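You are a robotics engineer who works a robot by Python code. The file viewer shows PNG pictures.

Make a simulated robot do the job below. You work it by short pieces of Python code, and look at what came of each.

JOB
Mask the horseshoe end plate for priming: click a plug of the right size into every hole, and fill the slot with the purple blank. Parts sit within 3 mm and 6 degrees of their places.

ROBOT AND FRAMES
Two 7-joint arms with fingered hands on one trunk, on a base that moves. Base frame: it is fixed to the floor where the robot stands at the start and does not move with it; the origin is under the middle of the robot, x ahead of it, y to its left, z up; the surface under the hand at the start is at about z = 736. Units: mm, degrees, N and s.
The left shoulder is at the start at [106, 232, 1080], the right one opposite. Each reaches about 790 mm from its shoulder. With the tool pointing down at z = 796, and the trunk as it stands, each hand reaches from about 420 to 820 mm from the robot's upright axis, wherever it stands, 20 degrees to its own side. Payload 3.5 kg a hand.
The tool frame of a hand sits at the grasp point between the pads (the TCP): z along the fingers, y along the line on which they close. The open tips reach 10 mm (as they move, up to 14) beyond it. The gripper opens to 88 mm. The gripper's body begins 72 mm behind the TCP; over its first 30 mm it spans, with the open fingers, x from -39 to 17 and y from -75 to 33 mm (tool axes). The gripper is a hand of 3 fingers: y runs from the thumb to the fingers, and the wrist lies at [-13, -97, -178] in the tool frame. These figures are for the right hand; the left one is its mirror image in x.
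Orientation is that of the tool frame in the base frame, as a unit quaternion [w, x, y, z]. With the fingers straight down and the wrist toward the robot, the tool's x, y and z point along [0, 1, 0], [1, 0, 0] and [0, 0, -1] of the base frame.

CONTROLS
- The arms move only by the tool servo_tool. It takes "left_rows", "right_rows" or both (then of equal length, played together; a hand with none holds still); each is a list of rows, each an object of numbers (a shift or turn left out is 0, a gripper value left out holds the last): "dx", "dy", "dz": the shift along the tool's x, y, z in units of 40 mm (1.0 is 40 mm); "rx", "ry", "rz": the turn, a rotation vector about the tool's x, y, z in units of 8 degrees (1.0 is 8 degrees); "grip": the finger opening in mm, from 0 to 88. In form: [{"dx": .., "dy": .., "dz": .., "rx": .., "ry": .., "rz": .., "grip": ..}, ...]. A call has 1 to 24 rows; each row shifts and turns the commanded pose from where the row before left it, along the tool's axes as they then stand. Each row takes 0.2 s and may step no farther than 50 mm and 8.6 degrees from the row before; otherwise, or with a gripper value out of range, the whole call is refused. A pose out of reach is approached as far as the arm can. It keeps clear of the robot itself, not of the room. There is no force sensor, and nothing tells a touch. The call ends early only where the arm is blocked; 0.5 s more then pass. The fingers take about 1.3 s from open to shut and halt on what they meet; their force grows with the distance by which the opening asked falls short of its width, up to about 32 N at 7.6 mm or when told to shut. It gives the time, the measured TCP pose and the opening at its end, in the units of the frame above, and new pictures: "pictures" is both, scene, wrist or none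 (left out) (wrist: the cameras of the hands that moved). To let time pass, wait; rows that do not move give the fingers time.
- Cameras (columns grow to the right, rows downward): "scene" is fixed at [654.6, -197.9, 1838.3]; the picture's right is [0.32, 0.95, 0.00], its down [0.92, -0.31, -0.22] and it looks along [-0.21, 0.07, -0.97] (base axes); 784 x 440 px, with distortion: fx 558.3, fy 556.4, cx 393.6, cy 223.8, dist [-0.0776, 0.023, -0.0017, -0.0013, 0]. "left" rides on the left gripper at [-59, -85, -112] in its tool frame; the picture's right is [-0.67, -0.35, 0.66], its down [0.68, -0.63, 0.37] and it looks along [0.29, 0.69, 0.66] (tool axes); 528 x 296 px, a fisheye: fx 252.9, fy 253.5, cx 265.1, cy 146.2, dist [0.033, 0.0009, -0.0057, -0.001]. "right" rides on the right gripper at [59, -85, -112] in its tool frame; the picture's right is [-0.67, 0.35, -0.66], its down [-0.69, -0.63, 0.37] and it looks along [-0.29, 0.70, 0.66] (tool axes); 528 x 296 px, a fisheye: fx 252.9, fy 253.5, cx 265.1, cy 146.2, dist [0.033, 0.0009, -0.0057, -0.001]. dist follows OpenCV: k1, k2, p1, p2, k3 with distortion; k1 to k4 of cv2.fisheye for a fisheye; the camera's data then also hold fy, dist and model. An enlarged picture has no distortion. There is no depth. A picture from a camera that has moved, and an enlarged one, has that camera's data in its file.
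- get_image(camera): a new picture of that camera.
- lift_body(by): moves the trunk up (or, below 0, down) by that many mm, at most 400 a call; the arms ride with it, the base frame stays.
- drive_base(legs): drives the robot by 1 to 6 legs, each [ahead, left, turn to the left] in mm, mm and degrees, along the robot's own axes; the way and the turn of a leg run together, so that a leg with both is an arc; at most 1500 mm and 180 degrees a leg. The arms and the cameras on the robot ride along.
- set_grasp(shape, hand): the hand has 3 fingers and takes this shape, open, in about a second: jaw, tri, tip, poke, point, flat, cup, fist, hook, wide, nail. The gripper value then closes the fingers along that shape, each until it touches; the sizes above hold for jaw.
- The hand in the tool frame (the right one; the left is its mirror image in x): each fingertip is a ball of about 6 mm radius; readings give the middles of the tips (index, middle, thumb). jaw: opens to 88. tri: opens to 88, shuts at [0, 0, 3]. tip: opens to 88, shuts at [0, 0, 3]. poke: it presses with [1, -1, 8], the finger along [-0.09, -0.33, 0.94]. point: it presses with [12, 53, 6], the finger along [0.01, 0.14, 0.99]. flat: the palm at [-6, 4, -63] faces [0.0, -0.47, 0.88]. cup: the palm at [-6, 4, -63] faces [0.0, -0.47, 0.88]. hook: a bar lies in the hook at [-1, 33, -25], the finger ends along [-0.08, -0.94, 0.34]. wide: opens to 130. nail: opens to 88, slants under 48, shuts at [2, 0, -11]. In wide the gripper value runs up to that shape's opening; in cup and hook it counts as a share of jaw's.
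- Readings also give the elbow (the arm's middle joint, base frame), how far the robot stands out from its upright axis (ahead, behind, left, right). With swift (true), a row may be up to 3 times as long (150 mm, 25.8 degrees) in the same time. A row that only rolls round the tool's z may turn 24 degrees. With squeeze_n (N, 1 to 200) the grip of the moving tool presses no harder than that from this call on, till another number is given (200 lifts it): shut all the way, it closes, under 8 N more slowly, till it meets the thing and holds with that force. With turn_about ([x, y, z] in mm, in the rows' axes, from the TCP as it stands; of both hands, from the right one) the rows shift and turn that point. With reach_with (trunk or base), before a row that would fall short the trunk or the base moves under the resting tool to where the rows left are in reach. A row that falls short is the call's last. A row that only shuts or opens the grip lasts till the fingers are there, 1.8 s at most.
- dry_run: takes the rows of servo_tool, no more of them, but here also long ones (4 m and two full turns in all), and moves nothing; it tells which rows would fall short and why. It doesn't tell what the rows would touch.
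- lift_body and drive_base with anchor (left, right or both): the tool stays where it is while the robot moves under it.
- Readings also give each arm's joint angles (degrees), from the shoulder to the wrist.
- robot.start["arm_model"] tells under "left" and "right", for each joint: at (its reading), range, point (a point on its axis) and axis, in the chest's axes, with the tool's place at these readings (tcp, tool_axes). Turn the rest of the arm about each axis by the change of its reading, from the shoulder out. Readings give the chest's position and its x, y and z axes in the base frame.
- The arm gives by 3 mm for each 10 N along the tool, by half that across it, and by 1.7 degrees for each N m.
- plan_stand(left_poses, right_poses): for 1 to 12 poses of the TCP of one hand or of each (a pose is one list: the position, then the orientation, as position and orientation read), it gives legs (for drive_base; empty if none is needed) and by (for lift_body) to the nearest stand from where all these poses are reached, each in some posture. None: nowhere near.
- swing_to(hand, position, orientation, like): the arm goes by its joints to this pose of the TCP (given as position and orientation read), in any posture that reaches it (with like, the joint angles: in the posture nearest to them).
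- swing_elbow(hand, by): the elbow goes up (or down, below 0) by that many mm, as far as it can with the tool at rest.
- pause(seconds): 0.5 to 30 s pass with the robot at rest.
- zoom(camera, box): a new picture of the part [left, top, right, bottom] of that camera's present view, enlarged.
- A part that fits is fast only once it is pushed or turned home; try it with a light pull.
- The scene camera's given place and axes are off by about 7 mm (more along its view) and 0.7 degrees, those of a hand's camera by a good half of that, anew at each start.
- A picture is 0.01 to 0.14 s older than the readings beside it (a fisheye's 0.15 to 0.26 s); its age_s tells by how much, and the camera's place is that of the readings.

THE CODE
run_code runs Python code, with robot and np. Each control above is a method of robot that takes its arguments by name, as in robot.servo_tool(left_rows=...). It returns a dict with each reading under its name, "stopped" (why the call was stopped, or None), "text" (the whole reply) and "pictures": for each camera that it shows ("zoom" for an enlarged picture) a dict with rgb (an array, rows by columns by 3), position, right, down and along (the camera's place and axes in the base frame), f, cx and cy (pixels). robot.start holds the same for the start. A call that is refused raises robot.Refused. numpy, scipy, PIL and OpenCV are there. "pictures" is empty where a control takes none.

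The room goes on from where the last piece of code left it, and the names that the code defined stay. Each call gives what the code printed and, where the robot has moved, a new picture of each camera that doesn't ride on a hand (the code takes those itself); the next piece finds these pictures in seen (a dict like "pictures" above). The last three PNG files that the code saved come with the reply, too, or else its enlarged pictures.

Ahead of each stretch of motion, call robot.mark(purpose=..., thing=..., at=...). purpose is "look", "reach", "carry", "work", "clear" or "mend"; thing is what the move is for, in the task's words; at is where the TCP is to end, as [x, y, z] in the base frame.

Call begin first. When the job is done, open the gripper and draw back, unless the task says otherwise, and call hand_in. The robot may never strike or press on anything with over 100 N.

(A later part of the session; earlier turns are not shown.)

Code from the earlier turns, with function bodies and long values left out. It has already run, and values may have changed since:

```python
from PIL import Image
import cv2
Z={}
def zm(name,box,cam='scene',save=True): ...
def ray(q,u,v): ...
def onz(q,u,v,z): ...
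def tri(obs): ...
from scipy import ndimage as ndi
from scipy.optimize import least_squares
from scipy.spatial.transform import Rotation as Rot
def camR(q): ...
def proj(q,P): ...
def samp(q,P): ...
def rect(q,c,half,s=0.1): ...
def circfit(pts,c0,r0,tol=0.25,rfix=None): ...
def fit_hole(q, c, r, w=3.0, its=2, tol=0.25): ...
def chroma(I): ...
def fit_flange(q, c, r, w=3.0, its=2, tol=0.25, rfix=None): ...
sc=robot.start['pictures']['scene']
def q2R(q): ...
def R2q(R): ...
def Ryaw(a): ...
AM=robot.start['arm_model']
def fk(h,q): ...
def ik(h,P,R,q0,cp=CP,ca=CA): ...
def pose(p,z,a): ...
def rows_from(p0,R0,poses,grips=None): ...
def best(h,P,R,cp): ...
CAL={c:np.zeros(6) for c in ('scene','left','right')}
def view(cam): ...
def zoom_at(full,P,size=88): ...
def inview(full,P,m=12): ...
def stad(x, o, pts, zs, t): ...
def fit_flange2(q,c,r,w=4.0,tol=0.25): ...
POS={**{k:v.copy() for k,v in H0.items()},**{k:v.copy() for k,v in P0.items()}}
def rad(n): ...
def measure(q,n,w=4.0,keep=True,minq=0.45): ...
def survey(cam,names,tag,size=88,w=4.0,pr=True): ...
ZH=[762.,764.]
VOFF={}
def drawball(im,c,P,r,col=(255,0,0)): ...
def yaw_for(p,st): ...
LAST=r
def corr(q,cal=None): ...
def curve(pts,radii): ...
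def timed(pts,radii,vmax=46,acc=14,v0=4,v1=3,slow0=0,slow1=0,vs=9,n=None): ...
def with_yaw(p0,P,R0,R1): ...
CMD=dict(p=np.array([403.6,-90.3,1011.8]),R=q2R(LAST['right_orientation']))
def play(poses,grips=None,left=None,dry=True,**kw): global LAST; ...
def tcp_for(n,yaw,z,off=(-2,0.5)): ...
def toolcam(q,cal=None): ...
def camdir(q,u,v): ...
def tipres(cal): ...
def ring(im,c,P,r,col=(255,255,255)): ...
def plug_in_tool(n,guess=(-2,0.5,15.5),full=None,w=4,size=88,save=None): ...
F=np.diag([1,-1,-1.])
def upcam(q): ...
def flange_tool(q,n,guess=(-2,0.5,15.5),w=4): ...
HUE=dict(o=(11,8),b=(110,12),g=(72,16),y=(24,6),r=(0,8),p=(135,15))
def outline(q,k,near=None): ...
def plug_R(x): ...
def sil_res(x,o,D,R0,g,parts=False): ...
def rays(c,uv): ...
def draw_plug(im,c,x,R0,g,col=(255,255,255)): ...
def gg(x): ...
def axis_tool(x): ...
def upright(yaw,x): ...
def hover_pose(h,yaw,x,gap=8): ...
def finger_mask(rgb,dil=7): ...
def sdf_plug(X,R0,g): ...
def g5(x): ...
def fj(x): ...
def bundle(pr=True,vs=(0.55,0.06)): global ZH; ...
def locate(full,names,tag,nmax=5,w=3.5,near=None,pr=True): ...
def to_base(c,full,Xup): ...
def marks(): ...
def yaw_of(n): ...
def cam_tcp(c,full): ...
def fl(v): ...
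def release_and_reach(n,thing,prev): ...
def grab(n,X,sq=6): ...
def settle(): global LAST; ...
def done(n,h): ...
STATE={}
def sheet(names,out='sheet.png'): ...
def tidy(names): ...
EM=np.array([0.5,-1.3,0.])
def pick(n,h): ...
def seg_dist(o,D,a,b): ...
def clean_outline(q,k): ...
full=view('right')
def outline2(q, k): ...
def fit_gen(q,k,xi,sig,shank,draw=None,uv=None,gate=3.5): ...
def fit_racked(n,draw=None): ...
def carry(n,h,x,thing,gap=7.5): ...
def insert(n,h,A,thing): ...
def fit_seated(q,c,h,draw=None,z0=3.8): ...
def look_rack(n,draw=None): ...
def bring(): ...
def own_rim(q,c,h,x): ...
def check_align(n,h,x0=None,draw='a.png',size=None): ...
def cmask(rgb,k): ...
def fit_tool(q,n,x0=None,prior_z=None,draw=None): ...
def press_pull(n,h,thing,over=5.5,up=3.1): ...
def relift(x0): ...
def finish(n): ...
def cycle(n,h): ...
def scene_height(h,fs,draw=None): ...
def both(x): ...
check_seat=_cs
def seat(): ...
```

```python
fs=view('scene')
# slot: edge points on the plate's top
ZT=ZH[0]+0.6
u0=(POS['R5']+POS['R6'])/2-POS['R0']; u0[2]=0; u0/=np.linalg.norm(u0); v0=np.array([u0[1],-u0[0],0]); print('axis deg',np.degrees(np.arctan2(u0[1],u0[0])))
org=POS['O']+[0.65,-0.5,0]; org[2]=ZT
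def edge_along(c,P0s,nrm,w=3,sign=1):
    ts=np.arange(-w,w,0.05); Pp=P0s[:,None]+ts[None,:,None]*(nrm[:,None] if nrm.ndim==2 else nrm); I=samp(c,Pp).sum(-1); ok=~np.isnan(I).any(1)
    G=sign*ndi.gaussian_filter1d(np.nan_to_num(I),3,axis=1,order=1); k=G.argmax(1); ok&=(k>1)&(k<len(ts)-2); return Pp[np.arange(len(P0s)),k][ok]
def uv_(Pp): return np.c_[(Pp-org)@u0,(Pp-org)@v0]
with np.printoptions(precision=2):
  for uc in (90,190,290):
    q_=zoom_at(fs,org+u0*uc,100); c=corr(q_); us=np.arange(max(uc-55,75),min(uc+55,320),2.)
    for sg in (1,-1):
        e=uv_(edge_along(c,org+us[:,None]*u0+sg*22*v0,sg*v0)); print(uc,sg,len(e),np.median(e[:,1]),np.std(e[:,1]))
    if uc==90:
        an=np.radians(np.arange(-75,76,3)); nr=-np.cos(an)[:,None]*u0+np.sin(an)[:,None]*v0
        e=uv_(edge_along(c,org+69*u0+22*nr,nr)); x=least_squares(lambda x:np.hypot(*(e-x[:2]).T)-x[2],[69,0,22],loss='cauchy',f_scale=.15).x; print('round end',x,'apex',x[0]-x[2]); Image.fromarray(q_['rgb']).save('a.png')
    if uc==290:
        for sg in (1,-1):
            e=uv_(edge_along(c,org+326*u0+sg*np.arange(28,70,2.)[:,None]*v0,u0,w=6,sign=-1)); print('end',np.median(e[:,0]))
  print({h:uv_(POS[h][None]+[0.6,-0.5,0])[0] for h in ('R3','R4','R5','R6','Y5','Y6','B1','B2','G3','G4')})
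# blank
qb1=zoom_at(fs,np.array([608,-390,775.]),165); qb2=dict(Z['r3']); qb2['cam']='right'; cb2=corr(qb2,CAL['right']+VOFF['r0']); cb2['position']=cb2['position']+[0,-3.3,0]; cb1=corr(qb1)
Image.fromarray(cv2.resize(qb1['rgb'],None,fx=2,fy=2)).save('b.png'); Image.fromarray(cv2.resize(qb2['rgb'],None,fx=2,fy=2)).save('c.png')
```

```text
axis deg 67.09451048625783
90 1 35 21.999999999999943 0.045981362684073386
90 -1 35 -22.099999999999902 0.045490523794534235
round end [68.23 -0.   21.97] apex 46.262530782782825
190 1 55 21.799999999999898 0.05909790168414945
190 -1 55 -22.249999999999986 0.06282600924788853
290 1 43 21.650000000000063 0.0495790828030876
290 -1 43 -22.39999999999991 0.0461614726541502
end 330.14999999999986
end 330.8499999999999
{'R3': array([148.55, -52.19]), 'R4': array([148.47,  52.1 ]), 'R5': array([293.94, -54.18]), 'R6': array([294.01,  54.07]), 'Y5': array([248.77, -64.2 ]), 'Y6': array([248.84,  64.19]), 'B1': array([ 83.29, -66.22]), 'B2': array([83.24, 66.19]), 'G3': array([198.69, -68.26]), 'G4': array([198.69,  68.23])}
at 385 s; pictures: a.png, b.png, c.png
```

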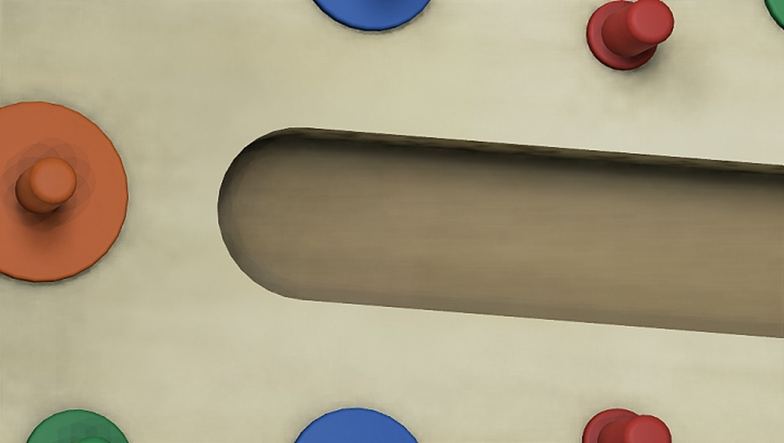

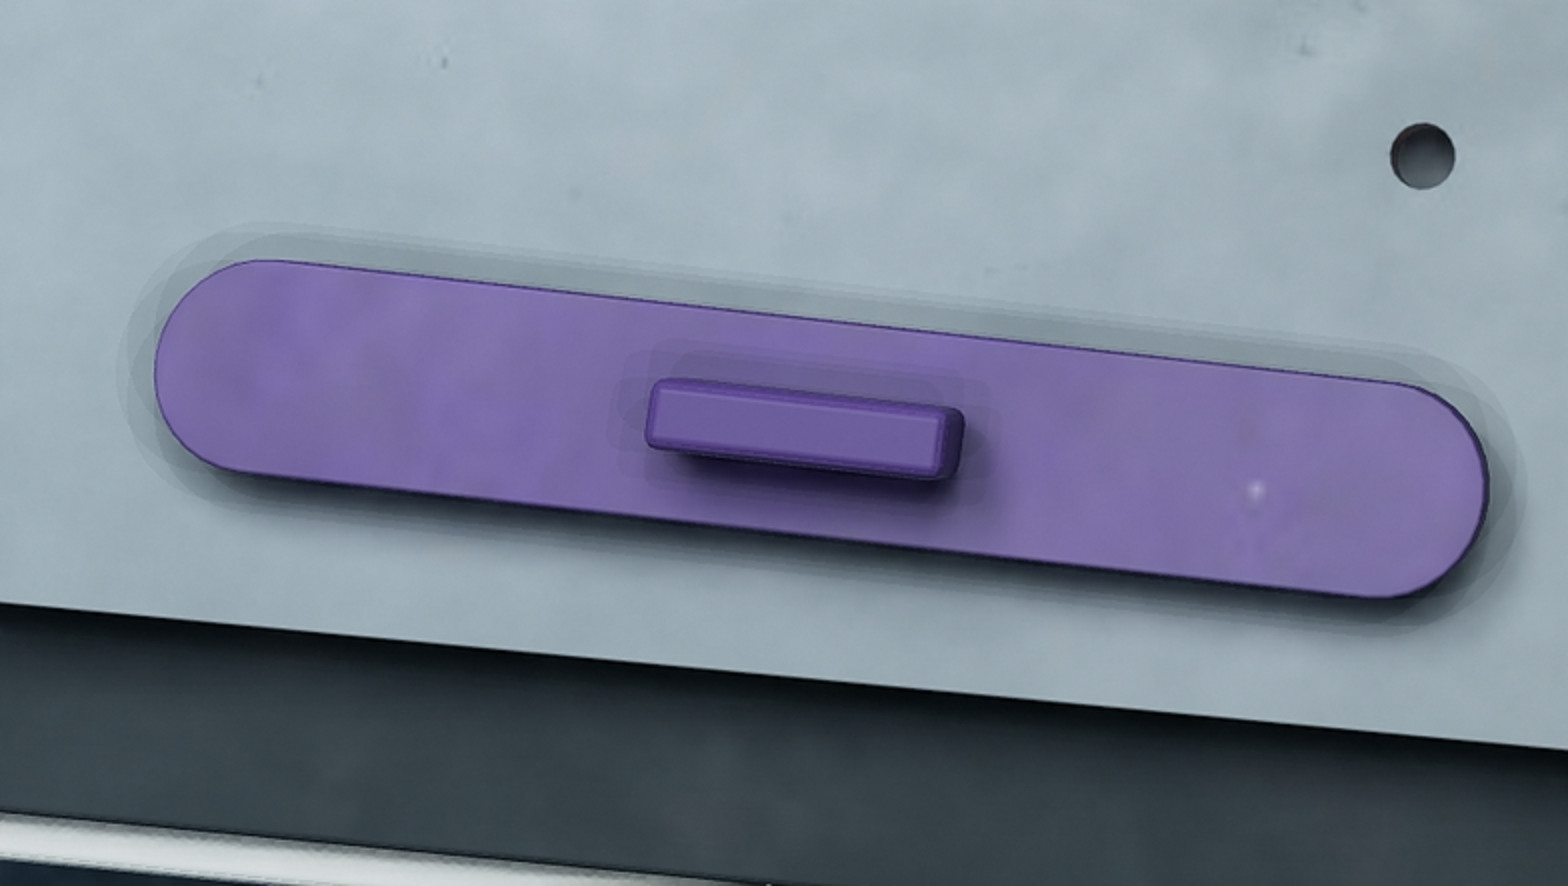

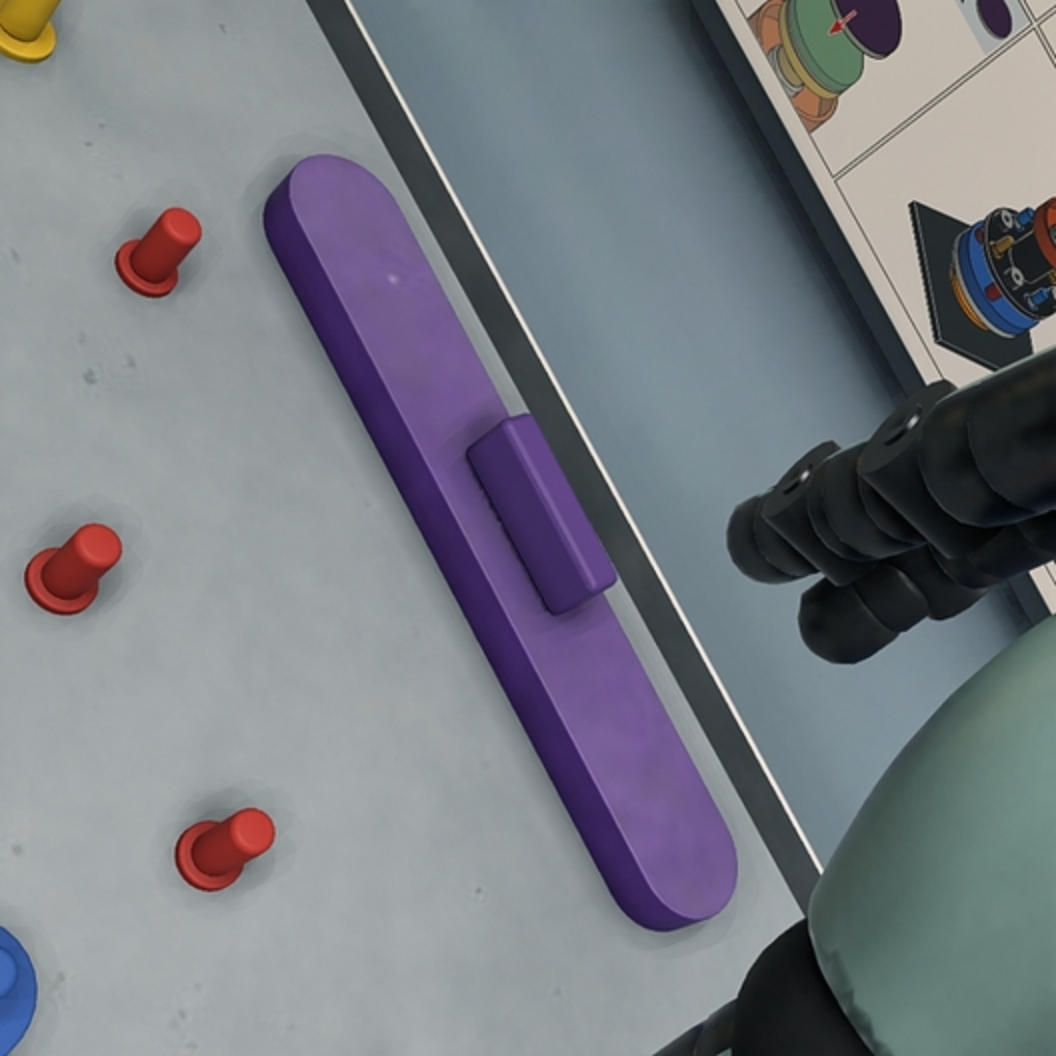

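```python
HUE['p']=(133,14)
BG=dict(L=272.,W=43.,T=18.,hl=60.,hw=14.,hh=22.)
def sdf_blank(X,g):
    # frame: x along, y across, z up, origin middle of the top face
    a=np.hypot(np.maximum(np.abs(X[...,0])-(g['L']-g['W'])/2,0),X[...,1])-g['W']/2; b=np.abs(X[...,2]+g['T']/2)-g['T']/2
    body=np.minimum(np.maximum(a,b),0)+np.hypot(np.maximum(a,0),np.maximum(b,0))
    e=2.0; qq=np.abs(X-[0,0,g['hh']/2-2])-[g['hl']/2-e,g['hw']/2-e,g['hh']/2+2-e]
    return np.stack([body,np.linalg.norm(np.maximum(qq,0),axis=-1)+np.minimum(qq.max(-1),0)-e])
def blank_R(x): return Rot.from_euler('z',x[3],degrees=True).as_matrix()@Rot.from_rotvec(np.radians([x[4],x[5],0])).as_matrix()
def bl_res(x,o,D,g,part=None):
    Rb=blank_R(x); ol=(o-x[:3])@Rb; Dl=D@Rb; res=[]; n=np.arange(len(D))
    for j,(z0,z1) in enumerate(((3,-g['T']-3),(g['hh']+3,-3))):
        ta=(z0-ol[...,2])/Dl[:,2]; tb=(z1-ol[...,2])/Dl[:,2]; t=(ta+tb)/2; w=np.abs(tb-ta)/2
        for it in range(4):
            TT=t[:,None]+w[:,None]*np.linspace(-1,1,13); s=sdf_blank(ol[...,None,:]+TT[...,None]*Dl[:,None],g)[j]; t=TT[n,s.argmin(1)]; w=w/6
        res.append(s.min(1))
    return np.min(res,0) if part is None else res[part]
def draw_blank(im,c,x,g,col=(255,255,0)):
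    Rb=blank_R(x); an=np.linspace(-np.pi/2,np.pi/2,25); hl=(g['L']-g['W'])/2
    o=np.r_[np.c_[hl+g['W']/2*np.cos(an),g['W']/2*np.sin(an)],np.c_[-hl-g['W']/2*np.cos(an),-g['W']/2*np.sin(an)]]
    hb=np.array([[1,1],[1,-1],[-1,-1],[-1,1]])*[g['hl']/2,g['hw']/2]
    for o_,z in ((o,0),(o,-g['T']),(hb,0),(hb,g['hh'])):
        o_=np.vstack([np.linspace(a,b,8) for a,b in zip(o_,np.roll(o_,-1,0))]); Pp=x[:3]+np.c_[o_,np.full(len(o_),z)]@Rb.T
        ok=((Pp-c['position'])@camR(c))[:,2]>15; uv=proj(c,Pp)
        for a,b,k in zip(uv,np.roll(uv,-1,0),ok&np.roll(ok,-1)):
            if k and np.abs(np.r_[a,b]).max()<5000: cv2.line(im,tuple(np.round(a*16).astype(int).tolist()),tuple(np.round(b*16).astype(int).tolist()),col,1,cv2.LINE_AA,4)
uvA,_=outline(qb1,'p'); uvB,_=outline(qb2,'p'); uvB=uvB[(uvB[:,1]>70)&(uvB[:,0]<375)]
DA=rays(cb1,uvA); DB=rays(cb2,uvB); oA=np.tile(cb1['position'],(len(DA),1)); oB=np.tile(cb2['position'],(len(DB),1))
# handle outline in the top view, top-face edge in the side view (picked by eye)
hA=rays(cb1,np.array([[700,381],[800,392],[900,403],[649,410],[700,452],[800,466],[900,477],[961,440]])/2-0.25); tB=rays(cb2,np.array([[350,330],[450,506],[560,700],[630,826]])/2-0.25)
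keys=['L','W','T','hl','hw','hh']
def f(x):
    g=dict(zip(keys,x[4:])); p=np.r_[x[:4],0,0]
    return np.r_[bl_res(p,oA,DA,g),bl_res(p,oB,DB,g),3*bl_res(p,np.tile(cb1['position'],(len(hA),1)),hA,g,1),(x[2]-g['T']-755.7)*2]
x=np.r_[608,-390,774,66.3,[BG[k] for k in keys]]
for fsc in (2,0.5,0.2): x=least_squares(f,x,loss='cauchy',f_scale=fsc,x_scale=1).x
BG=dict(zip(keys,[float(v) for v in x[4:]])); XB=np.r_[x[:4],0,0]; print(np.round(XB,2).tolist(),{k:round(v,2) for k,v in BG.items()},np.mean(np.abs(f(x))<0.3))
for nm,qq,c in (('b',qb1,cb1),('c',qb2,cb2)):
    im=qq['rgb'].copy(); draw_blank(im,c,XB,BG); Image.fromarray(cv2.resize(im,None,fx=2,fy=2)).save(nm+'.png')
```

```text
[608.01, -383.93, 774.17, 65.61, 0.0, 0.0] {'L': 271.26, 'W': 42.13, 'T': 17.37, 'hl': 59.7, 'hw': 12.5, 'hh': 24.2} 0.9331585845347313
at 385 s; pictures: b.png, c.png
```

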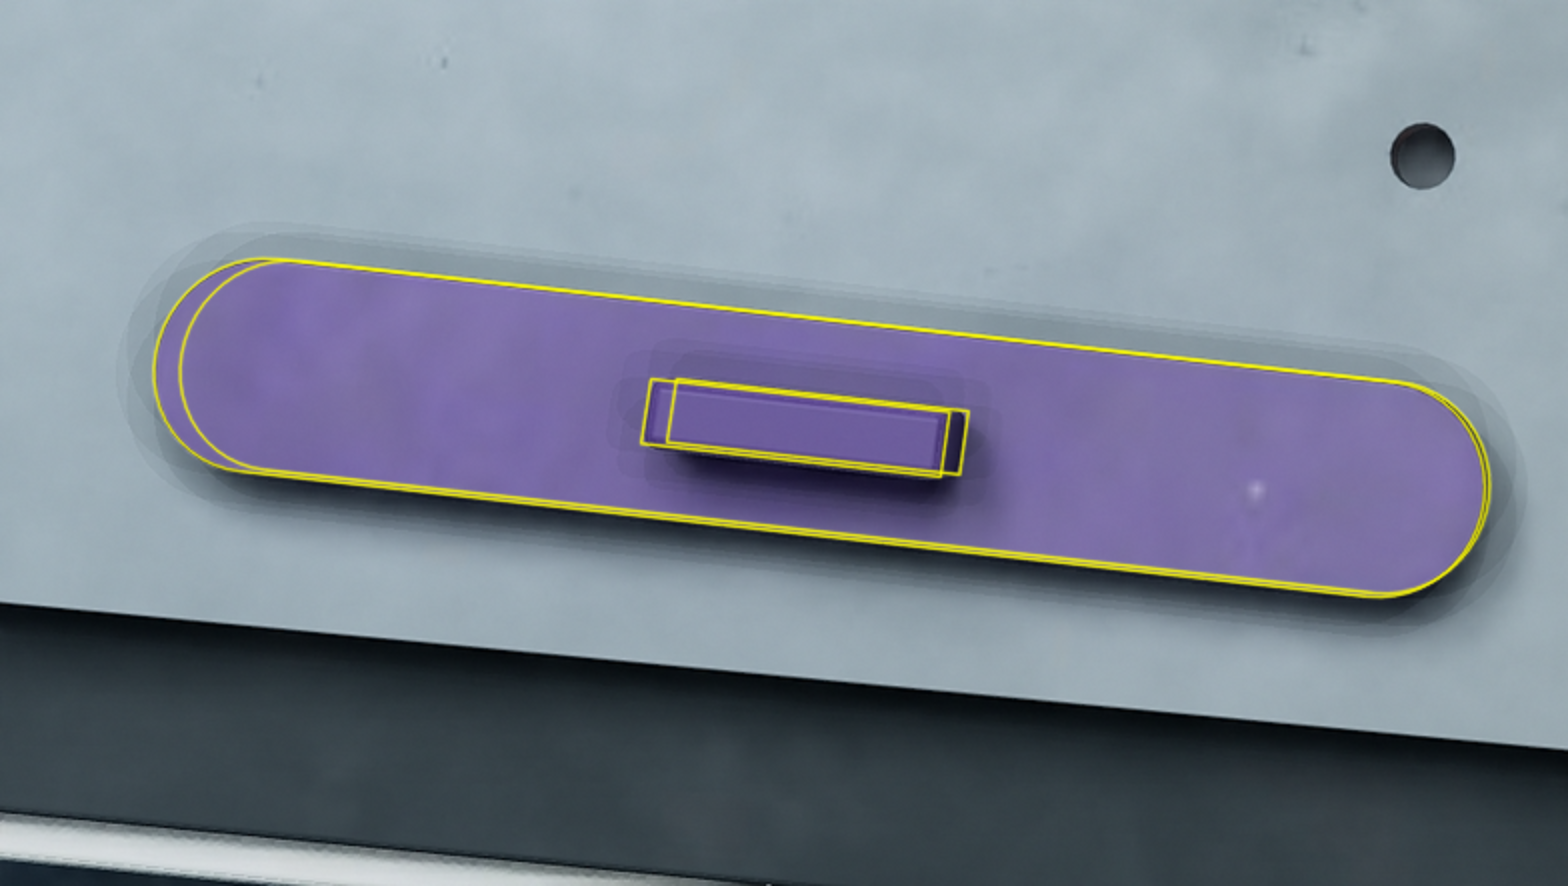

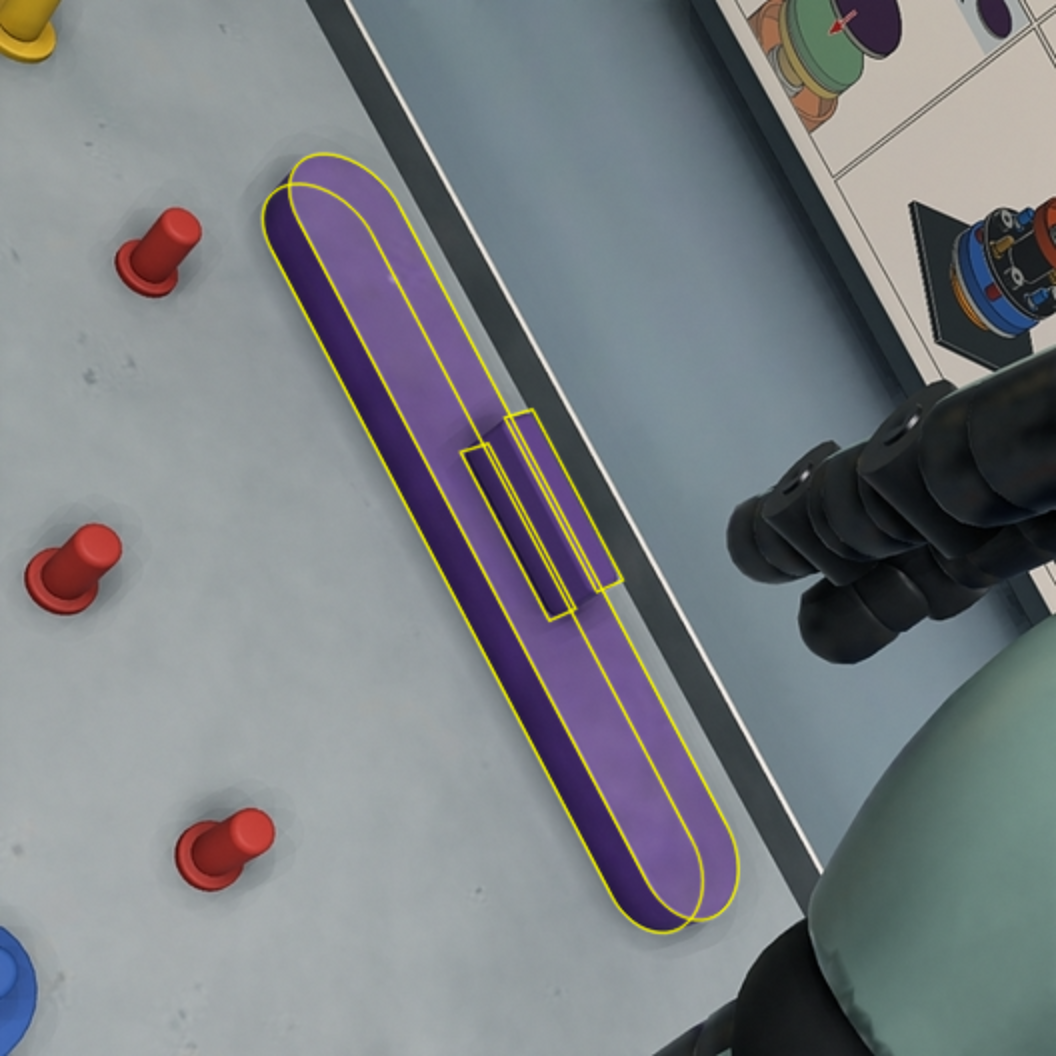

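```python
BG.update(W=42.05,T=17.8,hw=12.2,hl=59.7,hh=24.0)
p0=CMD['p'].copy(); robot.mark(purpose='clear',thing='red plug',at=fl(p0))
play([(p0,CMD['R'])],[30],dry=False); check_seat('r7','R0',draw='a.png')
R=Ryaw(XB[3]-90); BOFF=np.array([-0.8,0.5,15.0]); p=XB[:3]-R@BOFF-np.array([1.0,-1.8,0]); hov=p+[0,0,26]
slotc=org+u0*183+v0*-0.2; Rs=Ryaw(67.2-90)
print(robot.dry_run(right_rows=rows_from(CMD['p'],CMD['R'],[(np.r_[p0[:2],835],CMD['R']),(np.r_[hov[:2],835],R),(p,R),(np.r_[p[:2],850],R),(np.r_[slotc[:2],850],Rs),(np.r_[slotc[:2],765],Rs)]))['text'])
robot.mark(purpose='reach',thing='purple blank',at=fl(p))
P=timed([p0,np.r_[p0[:2],838],np.r_[hov[:2],838],hov],[(35,60),(70,22)],slow0=10,vs=12,v1=4)
r=play(with_yaw(p0,P,CMD['R'],R)); settle(); print(r['right_joint angles'])
full=view('right'); Image.fromarray(full['rgb']).resize((1056,592),Image.LANCZOS).save('b.png')
```

```text
t 386.6 cmd [576.7 -26.4 776.8] err [ 1.  -1.4  1.3] [0.3 0.1 0.2] open 28.2 stop None
 seated fit R0 [0.02 0.04 3.89 0.27 0.04] pts 217 235
  tcp by camera - hole [ 1.6  2.8 17.2]  - cmd [ 0.7 -1.1  0.8] marks 5
right hand would fall short: row 2, 3, 4, 5, 6 (row 2: joint 1, 5 at its end (1 is at the shoulder); short by 30.0 mm and 2.0 degrees; another posture of the arm reaches the last pose; with reach_with the robot looks for a place from which the rows are in reach)
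right fingertips at the last pose, as now bent (base frame): [[692.0, 187.0, 763.0], [685.0, 174.0, 763.0], [650.0, 199.0, 763.0]]
Traceback (most recent call last):
  File "code80", line 10, in <module>
    r=play(with_yaw(p0,P,CMD['R'],R)); settle(); print(r['right_joint angles'])
  File "code19", line 78, in play
    if not d.startswith('every row'): raise RuntimeError(d)
                                      ^^^^^^^^^^^^^^^^^^^^^
RuntimeError: right hand would fall short: row 11, 12 (row 11: joint 1, 5 at its end (1 is at the shoulder); short by 27.0 mm and 1.0 degrees; another posture of the arm reaches the last pose; with reach_with the robot looks for a place from which the rows are in reach)
right fingertips at the last pose, as now bent (base frame): [[629.0, -387.0, 813.0], [622.0, -399.0, 813.0], [587.0, -374.0, 813.0]]
at 387 s; pictures: scene, a.png
```

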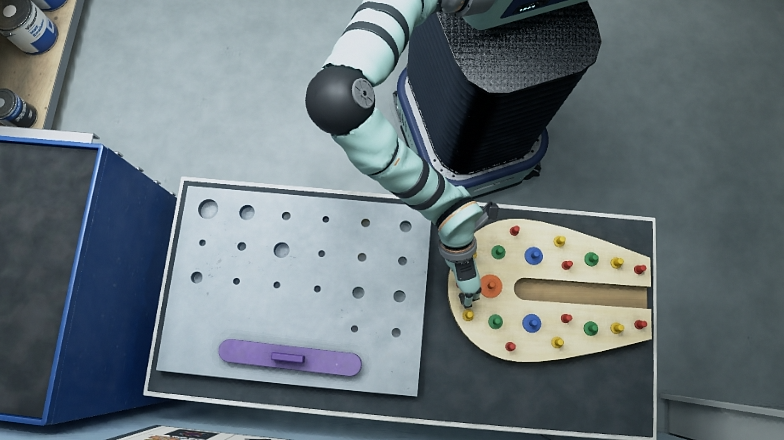

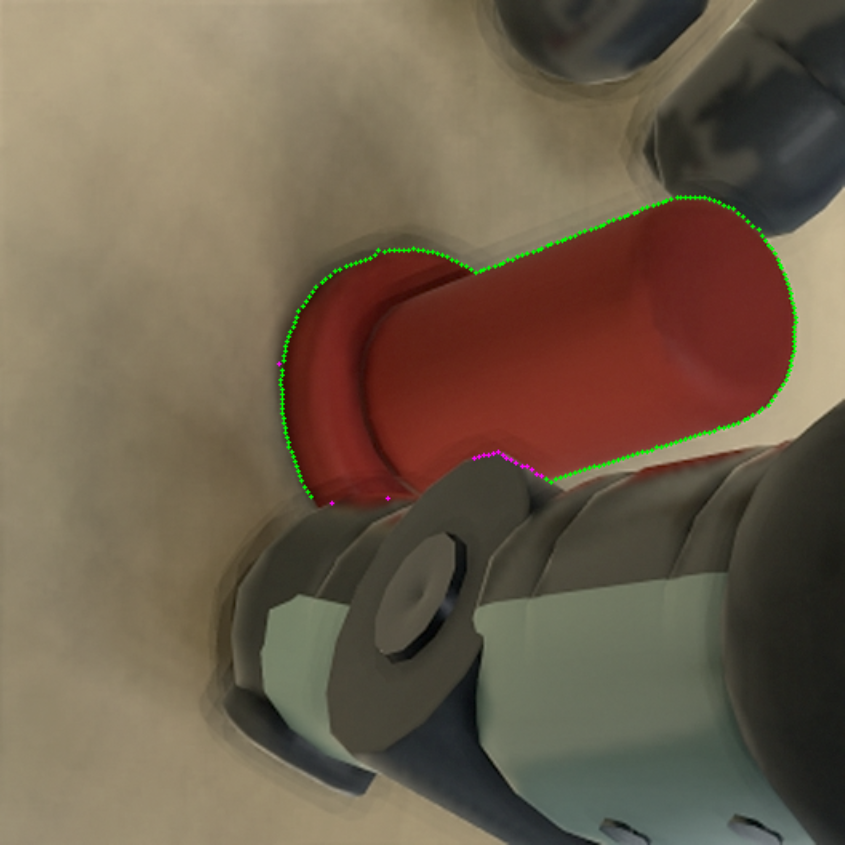

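```python
p0=CMD['p'].copy()
def tail(): return [(p,R),(np.r_[p[:2],850],R),(np.r_[slotc[:2],850],Rs),(np.r_[slotc[:2],765],Rs)]
OPT={}
for name,via in dict(a=[540,-230],b=[500,-240],c=[460,-250],d=[430,-300],e=[660,-150],f=[700,-200]).items():
    P=timed([p0,np.r_[p0[:2],838],np.r_[via,845],np.r_[hov[:2],838],hov],[(35,50),(150,150),(60,22)],slow0=10,vs=12,v1=4)
    poses=with_yaw(p0,P,CMD['R'],R); OPT[name]=poses
    print(name,len(poses),robot.dry_run(right_rows=rows_from(CMD['p'],CMD['R'],poses+tail()))['text'].split('\n')[0])
```

```text
a 13 right hand would fall short: row 12, 13, 14, 15, 16, 17 (row 12: joint 1, 5 at its end (1 is at the shoulder); short by 23.0 mm and 1.0 degrees; another posture of the arm reaches the last pose; with reach_with the robot looks for a place from which the rows are in reach)
b 13 right hand would fall short: row 12, 13, 14, 15, 16, 17 (row 12: joint 1, 5 at its end (1 is at the shoulder); short by 22.0 mm and 1.0 degrees; another posture of the arm reaches the last pose; with reach_with the robot looks for a place from which the rows are in reach)
c 14 right hand would fall short: row 13, 14, 15, 16, 17, 18 (row 13: joint 1, 5 at its end (1 is at the shoulder); short by 22.0 mm and 1.0 degrees; another posture of the arm reaches the last pose; with reach_with the robot looks for a place from which the rows are in reach)
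d 15 right hand would fall short: row 14, 15, 16, 17, 18, 19 (row 14: joint 1, 5 at its end (1 is at the shoulder); short by 24.0 mm and 1.0 degrees; another posture of the arm reaches the last pose; with reach_with the robot looks for a place from which the rows are in reach)
e 13 right hand would fall short: row 11, 12, 13, 14, 15, 16, 17 (row 11: joint 1, 5 at its end (1 is at the shoulder); short by 18.0 mm and 1.0 degrees; another posture of the arm reaches the last pose; with reach_with the robot looks for a place from which the rows are in reach)
f 13 right hand would fall short: row 10, 11, 12, 13, 14, 15, 16, 17 (row 10: joint 1, 5 at its end (1 is at the shoulder); short by 9.0 mm and 0.0 degrees; another posture of the arm reaches the last pose; with reach_with the robot looks for a place from which the rows are in reach)
at 387 s; pictures: scene
```

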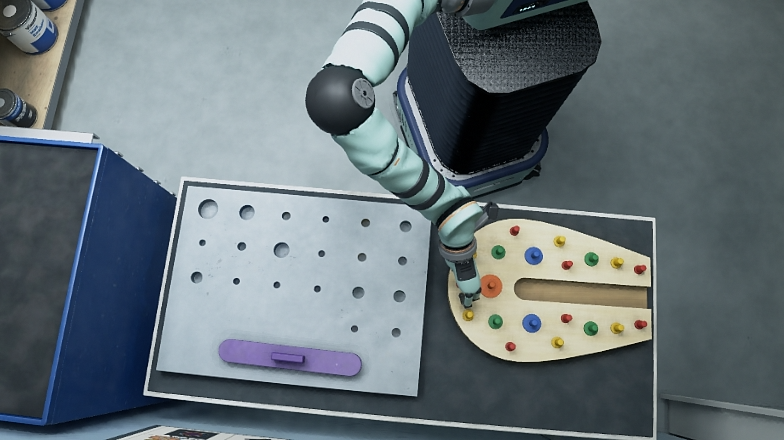

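```python
cp=np.array(LAST['chest position']); ca=np.array(LAST['chest axes']).T; qn=np.array(LAST['right_joint angles']); print(qn,LAST['right_elbow'])
def ik2(P,R,q0):
    Pc=ca.T@(P-cp);Rc=ca.T@R;lim=np.array(AM['right']['range'])
    def f(q):
        p_,r_,_=fk('right',q);return np.r_[p_-Pc,200*Rot.from_matrix(r_.T@Rc).as_rotvec(),0.02*(q-q0)]
    s=least_squares(f,q0,bounds=(lim[:,0],lim[:,1])); return s.x,np.linalg.norm(s.fun[:6])
qa,e=ik2(np.r_[p0[:2],860],CMD['R'],qn); print(qa,e)
for like in ([45,90,-40,55,75,-45,20.],[20,110,-20,55,70,-35,30.],[60,80,-60,55,80,-40,10.],[0,120,0,55,60,-30,50.]):
    qb_,e=ik2(np.r_[hov[:2],860],R,np.array(like)); print('like',qb_,round(e,2))
    print('   ',[tuple(np.round(ca@fk('right',qa+(qb_-qa)*t)[0]+cp).astype(int).tolist()) for t in np.linspace(0,1,7)], 'elbow',np.round(ca@fk('right',qb_)[2][3]+cp))
```

```text
[-60.9 145.7  44.8 108.8  49.8 -40.2 112.3] [323.1, -158.8, 1163.0]
[-46.5 139.7  43.1 112.6  70.6 -43.3  95. ] 0.011563111267101299
like [ 48.4  86.4 -35.7  59.7  99.3 -58.6  28.2] 0.01
    [(577, -26, 860), (611, -159, 938), (602, -276, 987), (575, -362, 991), (560, -409, 955), (570, -413, 903), (607, -381, 860)] elbow [ 245. -252. 1055.]
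like [ 43.9  82.8 -24.1  59.4  94.3 -63.7  28.9] 0.01
    [(577, -26, 860), (615, -157, 943), (606, -275, 997), (579, -364, 1003), (562, -413, 967), (571, -417, 911), (607, -381, 860)] elbow [ 245. -251. 1037.]
like [ 59.   90.5 -55.7  60.3 106.5 -51.4  26.4] 0.0
    [(577, -26, 860), (606, -164, 932), (593, -282, 975), (566, -365, 973), (553, -407, 937), (568, -409, 890), (607, -381, 860)] elbow [ 248. -251. 1080.]
like [ 41.3  79.1 -14.6  59.2  89.6 -68.5  29. ] 0.02
    [(577, -26, 860), (618, -156, 950), (609, -276, 1009), (580, -367, 1017), (561, -419, 979), (570, -422, 917), (607, -381, 860)] elbow [ 246. -249. 1020.]
at 387 s; pictures: none, as the robot has not moved
```

```python
robot.mark(purpose='reach',thing='purple blank',at=fl(p))
P=timed([p0,np.r_[p0[:2],830],np.r_[p0[:2]+[3,-30],836]],[(28,28)],slow0=10,vs=12,v1=4)
r=play([(a,CMD['R']) for a in P])
r=robot.swing_elbow(hand='right',by=-130); LAST=r; print(r['stopped'],r['right_joint angles'],r['right_elbow'],np.array(r['right_position'])-CMD['p'],r['t'])
p1=CMD['p'].copy(); P=timed([p1,np.r_[hov[:2],838],hov],[(70,22)],v1=4); poses=with_yaw(p1,P,CMD['R'],R)
d=robot.dry_run(right_rows=rows_from(CMD['p'],CMD['R'],poses+tail()))['text']; print(d)
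if d.startswith('every row'):
    r=play(poses); settle(); print(r['right_joint angles'])
    full=view('right'); Image.fromarray(full['rgb']).resize((1056,592),Image.LANCZOS).save('b.png')
```

```text
t 388.0 cmd [579.7 -56.4 836. ] err [ 0.6 -3.5  1.4] [0.2 0.  0.2] open 28.8 stop None
None [-65.9, 132.8, 60.7, 109.1, 67.4, -46.0, 87.3] [274.7, -205.7, 1162.1] [ 0.6 -3.5  1.1] 389.1
right hand would fall short: row 9, 10, 11, 12, 13, 14, 15 (row 9: joint 1, 5 at its end (1 is at the shoulder); short by 8.0 mm and 0.0 degrees; another posture of the arm reaches the last pose; with reach_with the robot looks for a place from which the rows are in reach)
right fingertips at the last pose, as now bent (base frame): [[692.0, 187.0, 763.0], [686.0, 174.0, 763.0], [650.0, 199.0, 763.0]]
at 389 s; pictures: scene
```

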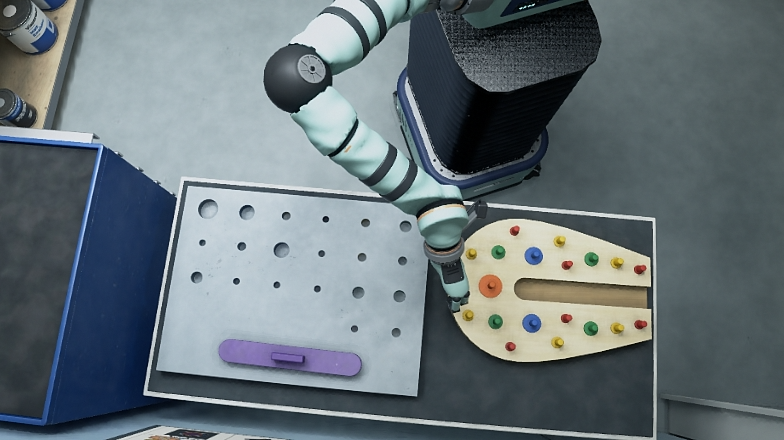

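```python
cp=np.array(LAST['chest position']); ca=np.array(LAST['chest axes']).T; qn=np.array(LAST['right_joint angles'])
goal=np.r_[hov[:2],835]; best_=None
for like in ([45,90,-40,55,75,-45,20.],[60,80,-60,55,80,-40,10.],[70,95,-75,60,110,-45,26.],[85,95,-95,60,115,-40,26.]):
    qb_,e=ik2(goal,R,np.array(like)); path=np.array([ca@fk('right',qn+(qb_-qn)*t)[0]+cp for t in np.linspace(0,1,21)])
    tilt=max(np.degrees(np.arccos(-(ca@fk('right',qn+(qb_-qn)*t)[1])[2,2])) for t in np.linspace(0,1,21))
    print('like',qb_,round(e,2),'z',path[:,2].min().round(),path[:,2].max().round(),'len',np.linalg.norm(np.diff(path,axis=0),axis=1).sum().round(),'tilt',round(tilt)); print(np.round(path[::3]).astype(int).tolist())
```

```text
code84:6: RuntimeWarning: invalid value encountered in arccos
  tilt=max(np.degrees(np.arccos(-(ca@fk('right',qn+(qb_-qn)*t)[1])[2,2])) for t in np.linspace(0,1,21))
like [ 46.6  84.  -36.1  58.5  97.4 -55.2  27.2] 0.0 z 835.0 964.0 len 558.0 tilt 17
[[578, -58, 840], [602, -180, 904], [591, -288, 951], [563, -371, 964], [543, -419, 940], [546, -431, 896], [575, -410, 853]]
like [ 56.5  88.2 -55.9  59.  105.  -47.9  25.5] 0.0 z 835.0 945.0 len 527.0 tilt 15
[[578, -58, 840], [597, -181, 896], [584, -288, 937], [557, -368, 944], [539, -413, 919], [545, -422, 878], [576, -404, 844]]
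like [ 67.9  90.2 -74.8  59.4 111.7 -42.2  23. ] 0.0 z 833.0 932.0 len 514.0 tilt 13
[[578, -58, 840], [592, -184, 891], [576, -292, 927], [548, -369, 928], [532, -410, 899], [541, -416, 860], [575, -398, 834]]
like [ 80.3  90.6 -94.2  59.5 118.9 -37.   19.5] 0.0 z 822.0 920.0 len 513.0 tilt 12
[[578, -58, 840], [587, -189, 887], [566, -298, 917], [537, -373, 911], [523, -407, 876], [537, -408, 838], [574, -391, 822]]
at 389 s; pictures: none, as the robot has not moved
```

```python
r=robot.swing_to(hand='right',position=fl(goal),orientation=R2q(R),like=[56.5,88.2,-55.9,59.,105.,-47.9,25.5]); LAST=r
print(r['stopped'],r['right_joint angles'],r['right_position'],r['right_orientation'],r['t'],r['right_opening'])
CMD['p']=np.array(fl(goal)); CMD['R']=R; settle(); print(np.array(LAST['right_position'])-CMD['p'])
print(robot.dry_run(right_rows=rows_from(CMD['p'],CMD['R'],tail()))['text'])
full=view('right'); Image.fromarray(full['rgb']).resize((1056,592),Image.LANCZOS).save('b.png')
def blank_views(full,xt):
    # zooms at the near end, the handle and the far end; xt: pose in the upright tool frame
    cu=upcam(full); Rb=blank_R(xt); qs=[]
    for s_,size in ((115,80),(55,90),(0,100),(-115,80)):
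        uv=proj(cu,xt[:3]+Rb@[s_,0,0]); 
        if not(15<uv[0]<513 and 10<uv[1]<290): continue
        l=int(np.clip(uv[0]-size/2,0,528-size)); t=int(np.clip(uv[1]-size/2,0,296-size))
        q=robot.zoom(camera='right',box=[l,t,l+size,t+size])['pictures']['zoom']; q['cam']='right'; qs.append(q)
    return qs
xt=np.r_[F@(R.T@(XB[:3]-np.array(LAST['right_position']))),0,0,0]; print(xt)
qs=blank_views(full,xt); ims=[]
for q in qs: im=q['rgb'].copy(); draw_blank(im,upcam(q),xt,BG); ims.append(im)
Image.fromarray(np.hstack(ims)).save('a.png')
```

```text
None [54.2, 88.6, -52.1, 60.3, 103.6, -49.3, 26.8] [606.5, -382.1, 834.2] [-0.003, 0.841, 0.541, -0.001] 392.5 28.8
[-0.3  0.4  0.4]
every row is in reach
right fingertips at the last pose, as now bent (base frame): [[691.0, 188.0, 762.0], [686.0, 175.0, 762.0], [650.0, 200.0, 762.0]]
[ -2.3  -2.6 -61.2   0.    0.    0. ]
at 393 s; pictures: scene, b.png
```

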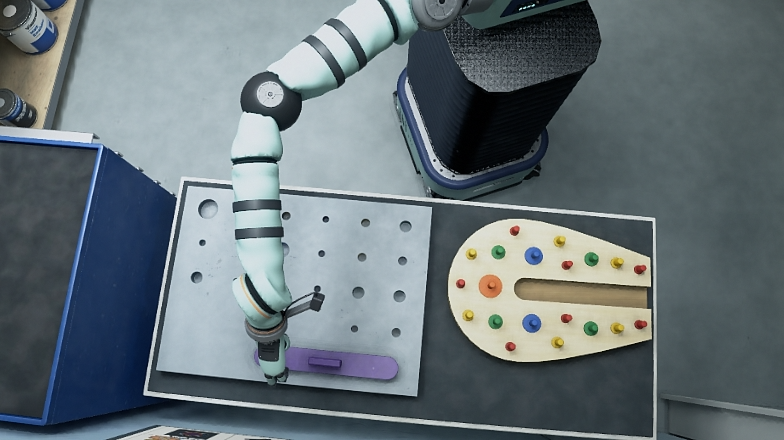

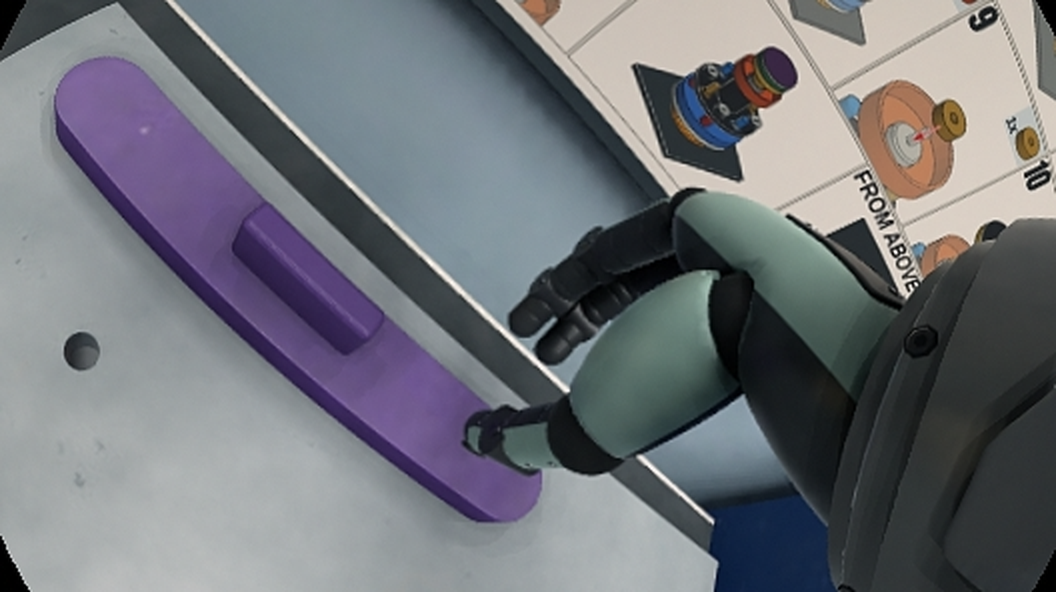

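```python
fs=view('scene'); xb=XB.copy(); xb[:2]+=70*np.array([np.cos(np.radians(65.6)),np.sin(np.radians(65.6))])
qb1=zoom_at(fs,xb[:3],165); cb1=corr(qb1); uvA,bg=outline(qb1,'p'); uvA=uvA[(bg.sum(1)>120)&(uvA[:,0]>230)|(uvA[:,0]<70)]; DA=rays(cb1,uvA); oA=np.tile(cb1['position'],(len(DA),1))
x=xb[[0,1,3]]
for fsc in (4,1,0.2): x=least_squares(lambda a:bl_res(np.r_[a[0],a[1],XB[2],a[2],0,0],oA,DA,BG),x,loss='cauchy',f_scale=fsc).x
XBold=XB.copy(); XB=np.r_[x[0],x[1],XB[2],x[2],0,0]; print(np.round(XB,2),XB-XBold,np.mean(np.abs(bl_res(XB,oA,DA,BG))<0.3))
im=qb1['rgb'].copy(); draw_blank(im,cb1,XB,BG); Image.fromarray(im).save('a.png')
a=sc['rgb'].astype(int); b=fs['rgb'].astype(int); Image.fromarray(cv2.resize(np.clip(128+(b-a),0,255).astype(np.uint8)[170:430,130:670],None,fx=2.5,fy=2.5)).save('b.png')
```

```text
[ 636.9 -321.4  774.2   66.3    0.     0. ] [28.9 62.5  0.   0.7  0.   0. ] 0.9485714285714286
at 393 s; pictures: a.png, b.png
```

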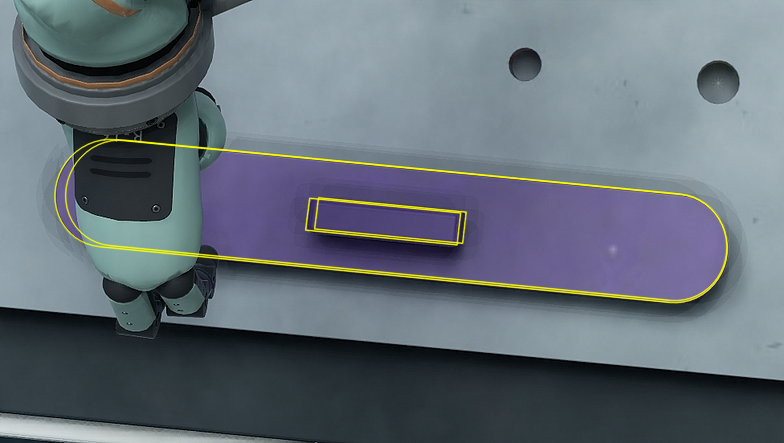

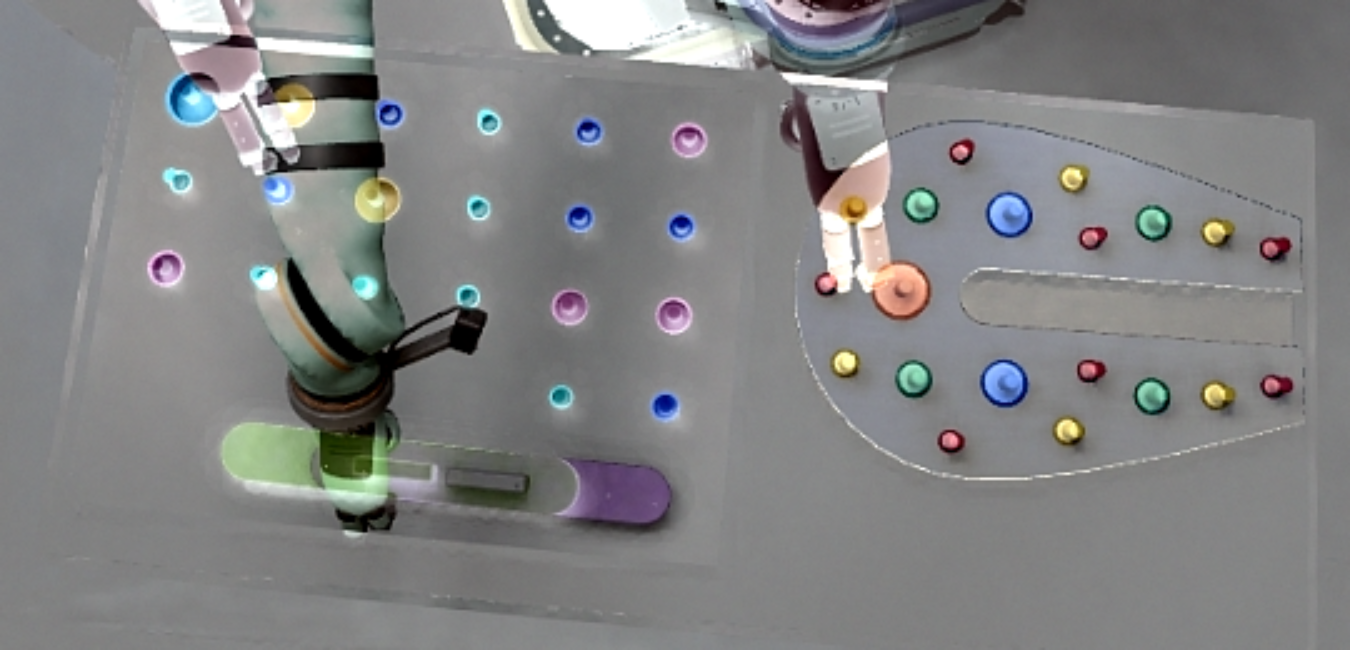

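```python
def blank_fit_tool(full,xt,sig,draw=None,gate=5):
    qs=blank_views(full,xt); Ds=[];uvs=[]; tp=np.array(LAST['right_fingertips'])
    for q in qs:
        try: uv,bg=outline(q,'p')
        except ValueError: uvs.append(np.zeros((0,2))); Ds.append(np.zeros((0,3))); continue
        m=finger_mask(q['rgb']); i=np.round(uv).astype(int); bad=m[i[:,1],i[:,0]]; ct=toolcam(q); D=rays(ct,uv); o=ct['position']
        d=np.min([seg_dist(o,D,tp[0],tp[0]+[2,16,-36]),seg_dist(o,D,tp[1],tp[1]+[-2,16,-36]),seg_dist(o,D,tp[2],tp[2]+[0,-18,-36])],0)
        cu=upcam(q); Du=rays(cu,uv); k=(d>9)&~(bad&(d<25))&(np.abs(bl_res(xt,np.tile(cu['position'],(len(Du),1)),Du,BG))<gate); k[::2]&=False
        uvs.append(uv[k]); Ds.append(Du[k])
    D=np.vstack(Ds); o=np.tile(upcam(full)['position'],(len(D),1)); x=np.array(xt,float)
    for fsc in (1.5,0.5,0.2):
        def f(x):
            r=bl_res(x,o,D,BG); return np.r_[np.sign(r)*fsc*np.sqrt(np.log1p((r/fsc)**2))/0.5,(x-xt)/np.array(sig)]
        x=least_squares(f,x,x_scale=1).x
    res=bl_res(x,o,D,BG)
    if draw:
        ims=[];j=0
        for q,uv in zip(qs,uvs):
            im=np.clip(255*(q['rgb']/255.)**0.8,0,255).astype(np.uint8); draw_blank(im,upcam(q),x,BG)
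            for p_,e in zip(uv,res[j:j+len(uv)]): cv2.circle(im,tuple(np.round(p_).astype(int).tolist()),2,(0,255,0) if abs(e)<0.3 else (255,0,0),-1)
            j+=len(uv); ims.append(im)
        Image.fromarray(np.hstack(ims)).save(draw)
    with np.printoptions(precision=2): print(' blank in tool',x,'pts',(np.abs(res)<0.3).sum(),len(res))
    return x
R=Ryaw(XB[3]-90); p=XB[:3]-R@BOFF; hov=p+[0,0,27]; p1=CMD['p'].copy()
robot.mark(purpose='reach',thing='purple blank',at=fl(p))
P=timed([p1,np.r_[hov[:2],832],hov],[(45,14)],v1=3); r=play(with_yaw(p1,P,CMD['R'],R)); settle()
full=view('right'); xt=np.r_[F@(R.T@(XB[:3]-np.array(LAST['right_position']))),0,0,0]; print(xt)
xt=blank_fit_tool(full,xt,[2,2,1,1,.2,.2],'a.png')
```

```text
t 394.4 cmd [ 636.8 -320.5  816.2] err [-0.7 -0.2  0.6] [0.1 0.3 0.2] open 28.8 stop None
[ -0.3  -1.1 -42.7   0.    0.    0. ]
 blank in tool [ -0.55   0.2  -42.03  -0.23   0.26   0.05] pts 413 427
at 395 s; pictures: scene
```

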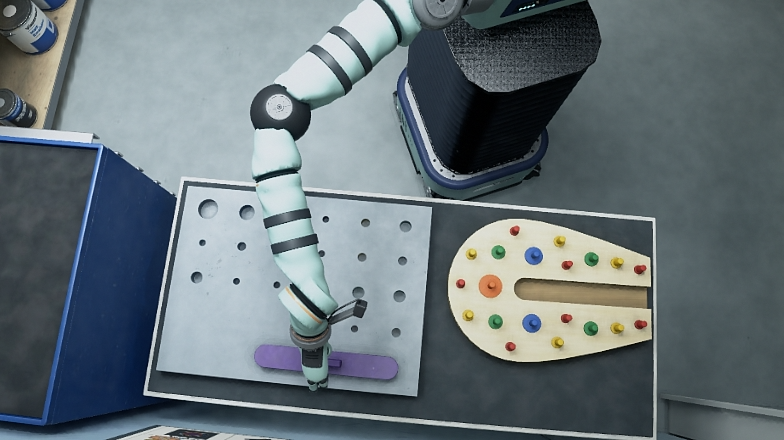

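```python
X=F@xt[:3]; d=X-np.array([-0.6,0.0,15.0]); p0=CMD['p'].copy()
poses=[(p0+R@[d[0]*a,d[1]*a,d[2]*b],R) for a,b in ((.7,.2),(1,.55),(1,.87),(1,1),(1,1))]
r=play(poses,[None]*4+[0],squeeze_n=12); r=settle(); print(r['right_fingertips'],r['right_opening'])
full=view('right'); xg=blank_fit_tool(full,np.array([-0.6,0,-15,0,0,0.]),[2,2,1,3,2,1],'w.png')
im=Image.open('w.png'); print(im.size); im.resize((im.size[0]*3//4,im.size[1]*3//4)).save('a.png')
```

```text
t 397.3 cmd [ 636.6 -320.4  789.1] err [ 1.   0.1 -1.3] [0.1 0.3 0.2] open 11.9 stop None
[[5.5, 8.0, 3.2], [-10.6, 8.2, 3.7], [-0.1, -14.0, 1.2]] 10.7
 blank in tool [  0.04   0.97 -12.98  -0.76   0.5   -0.1 ] pts 389 397
(2112, 528)
at 398 s; pictures: scene, a.png
```

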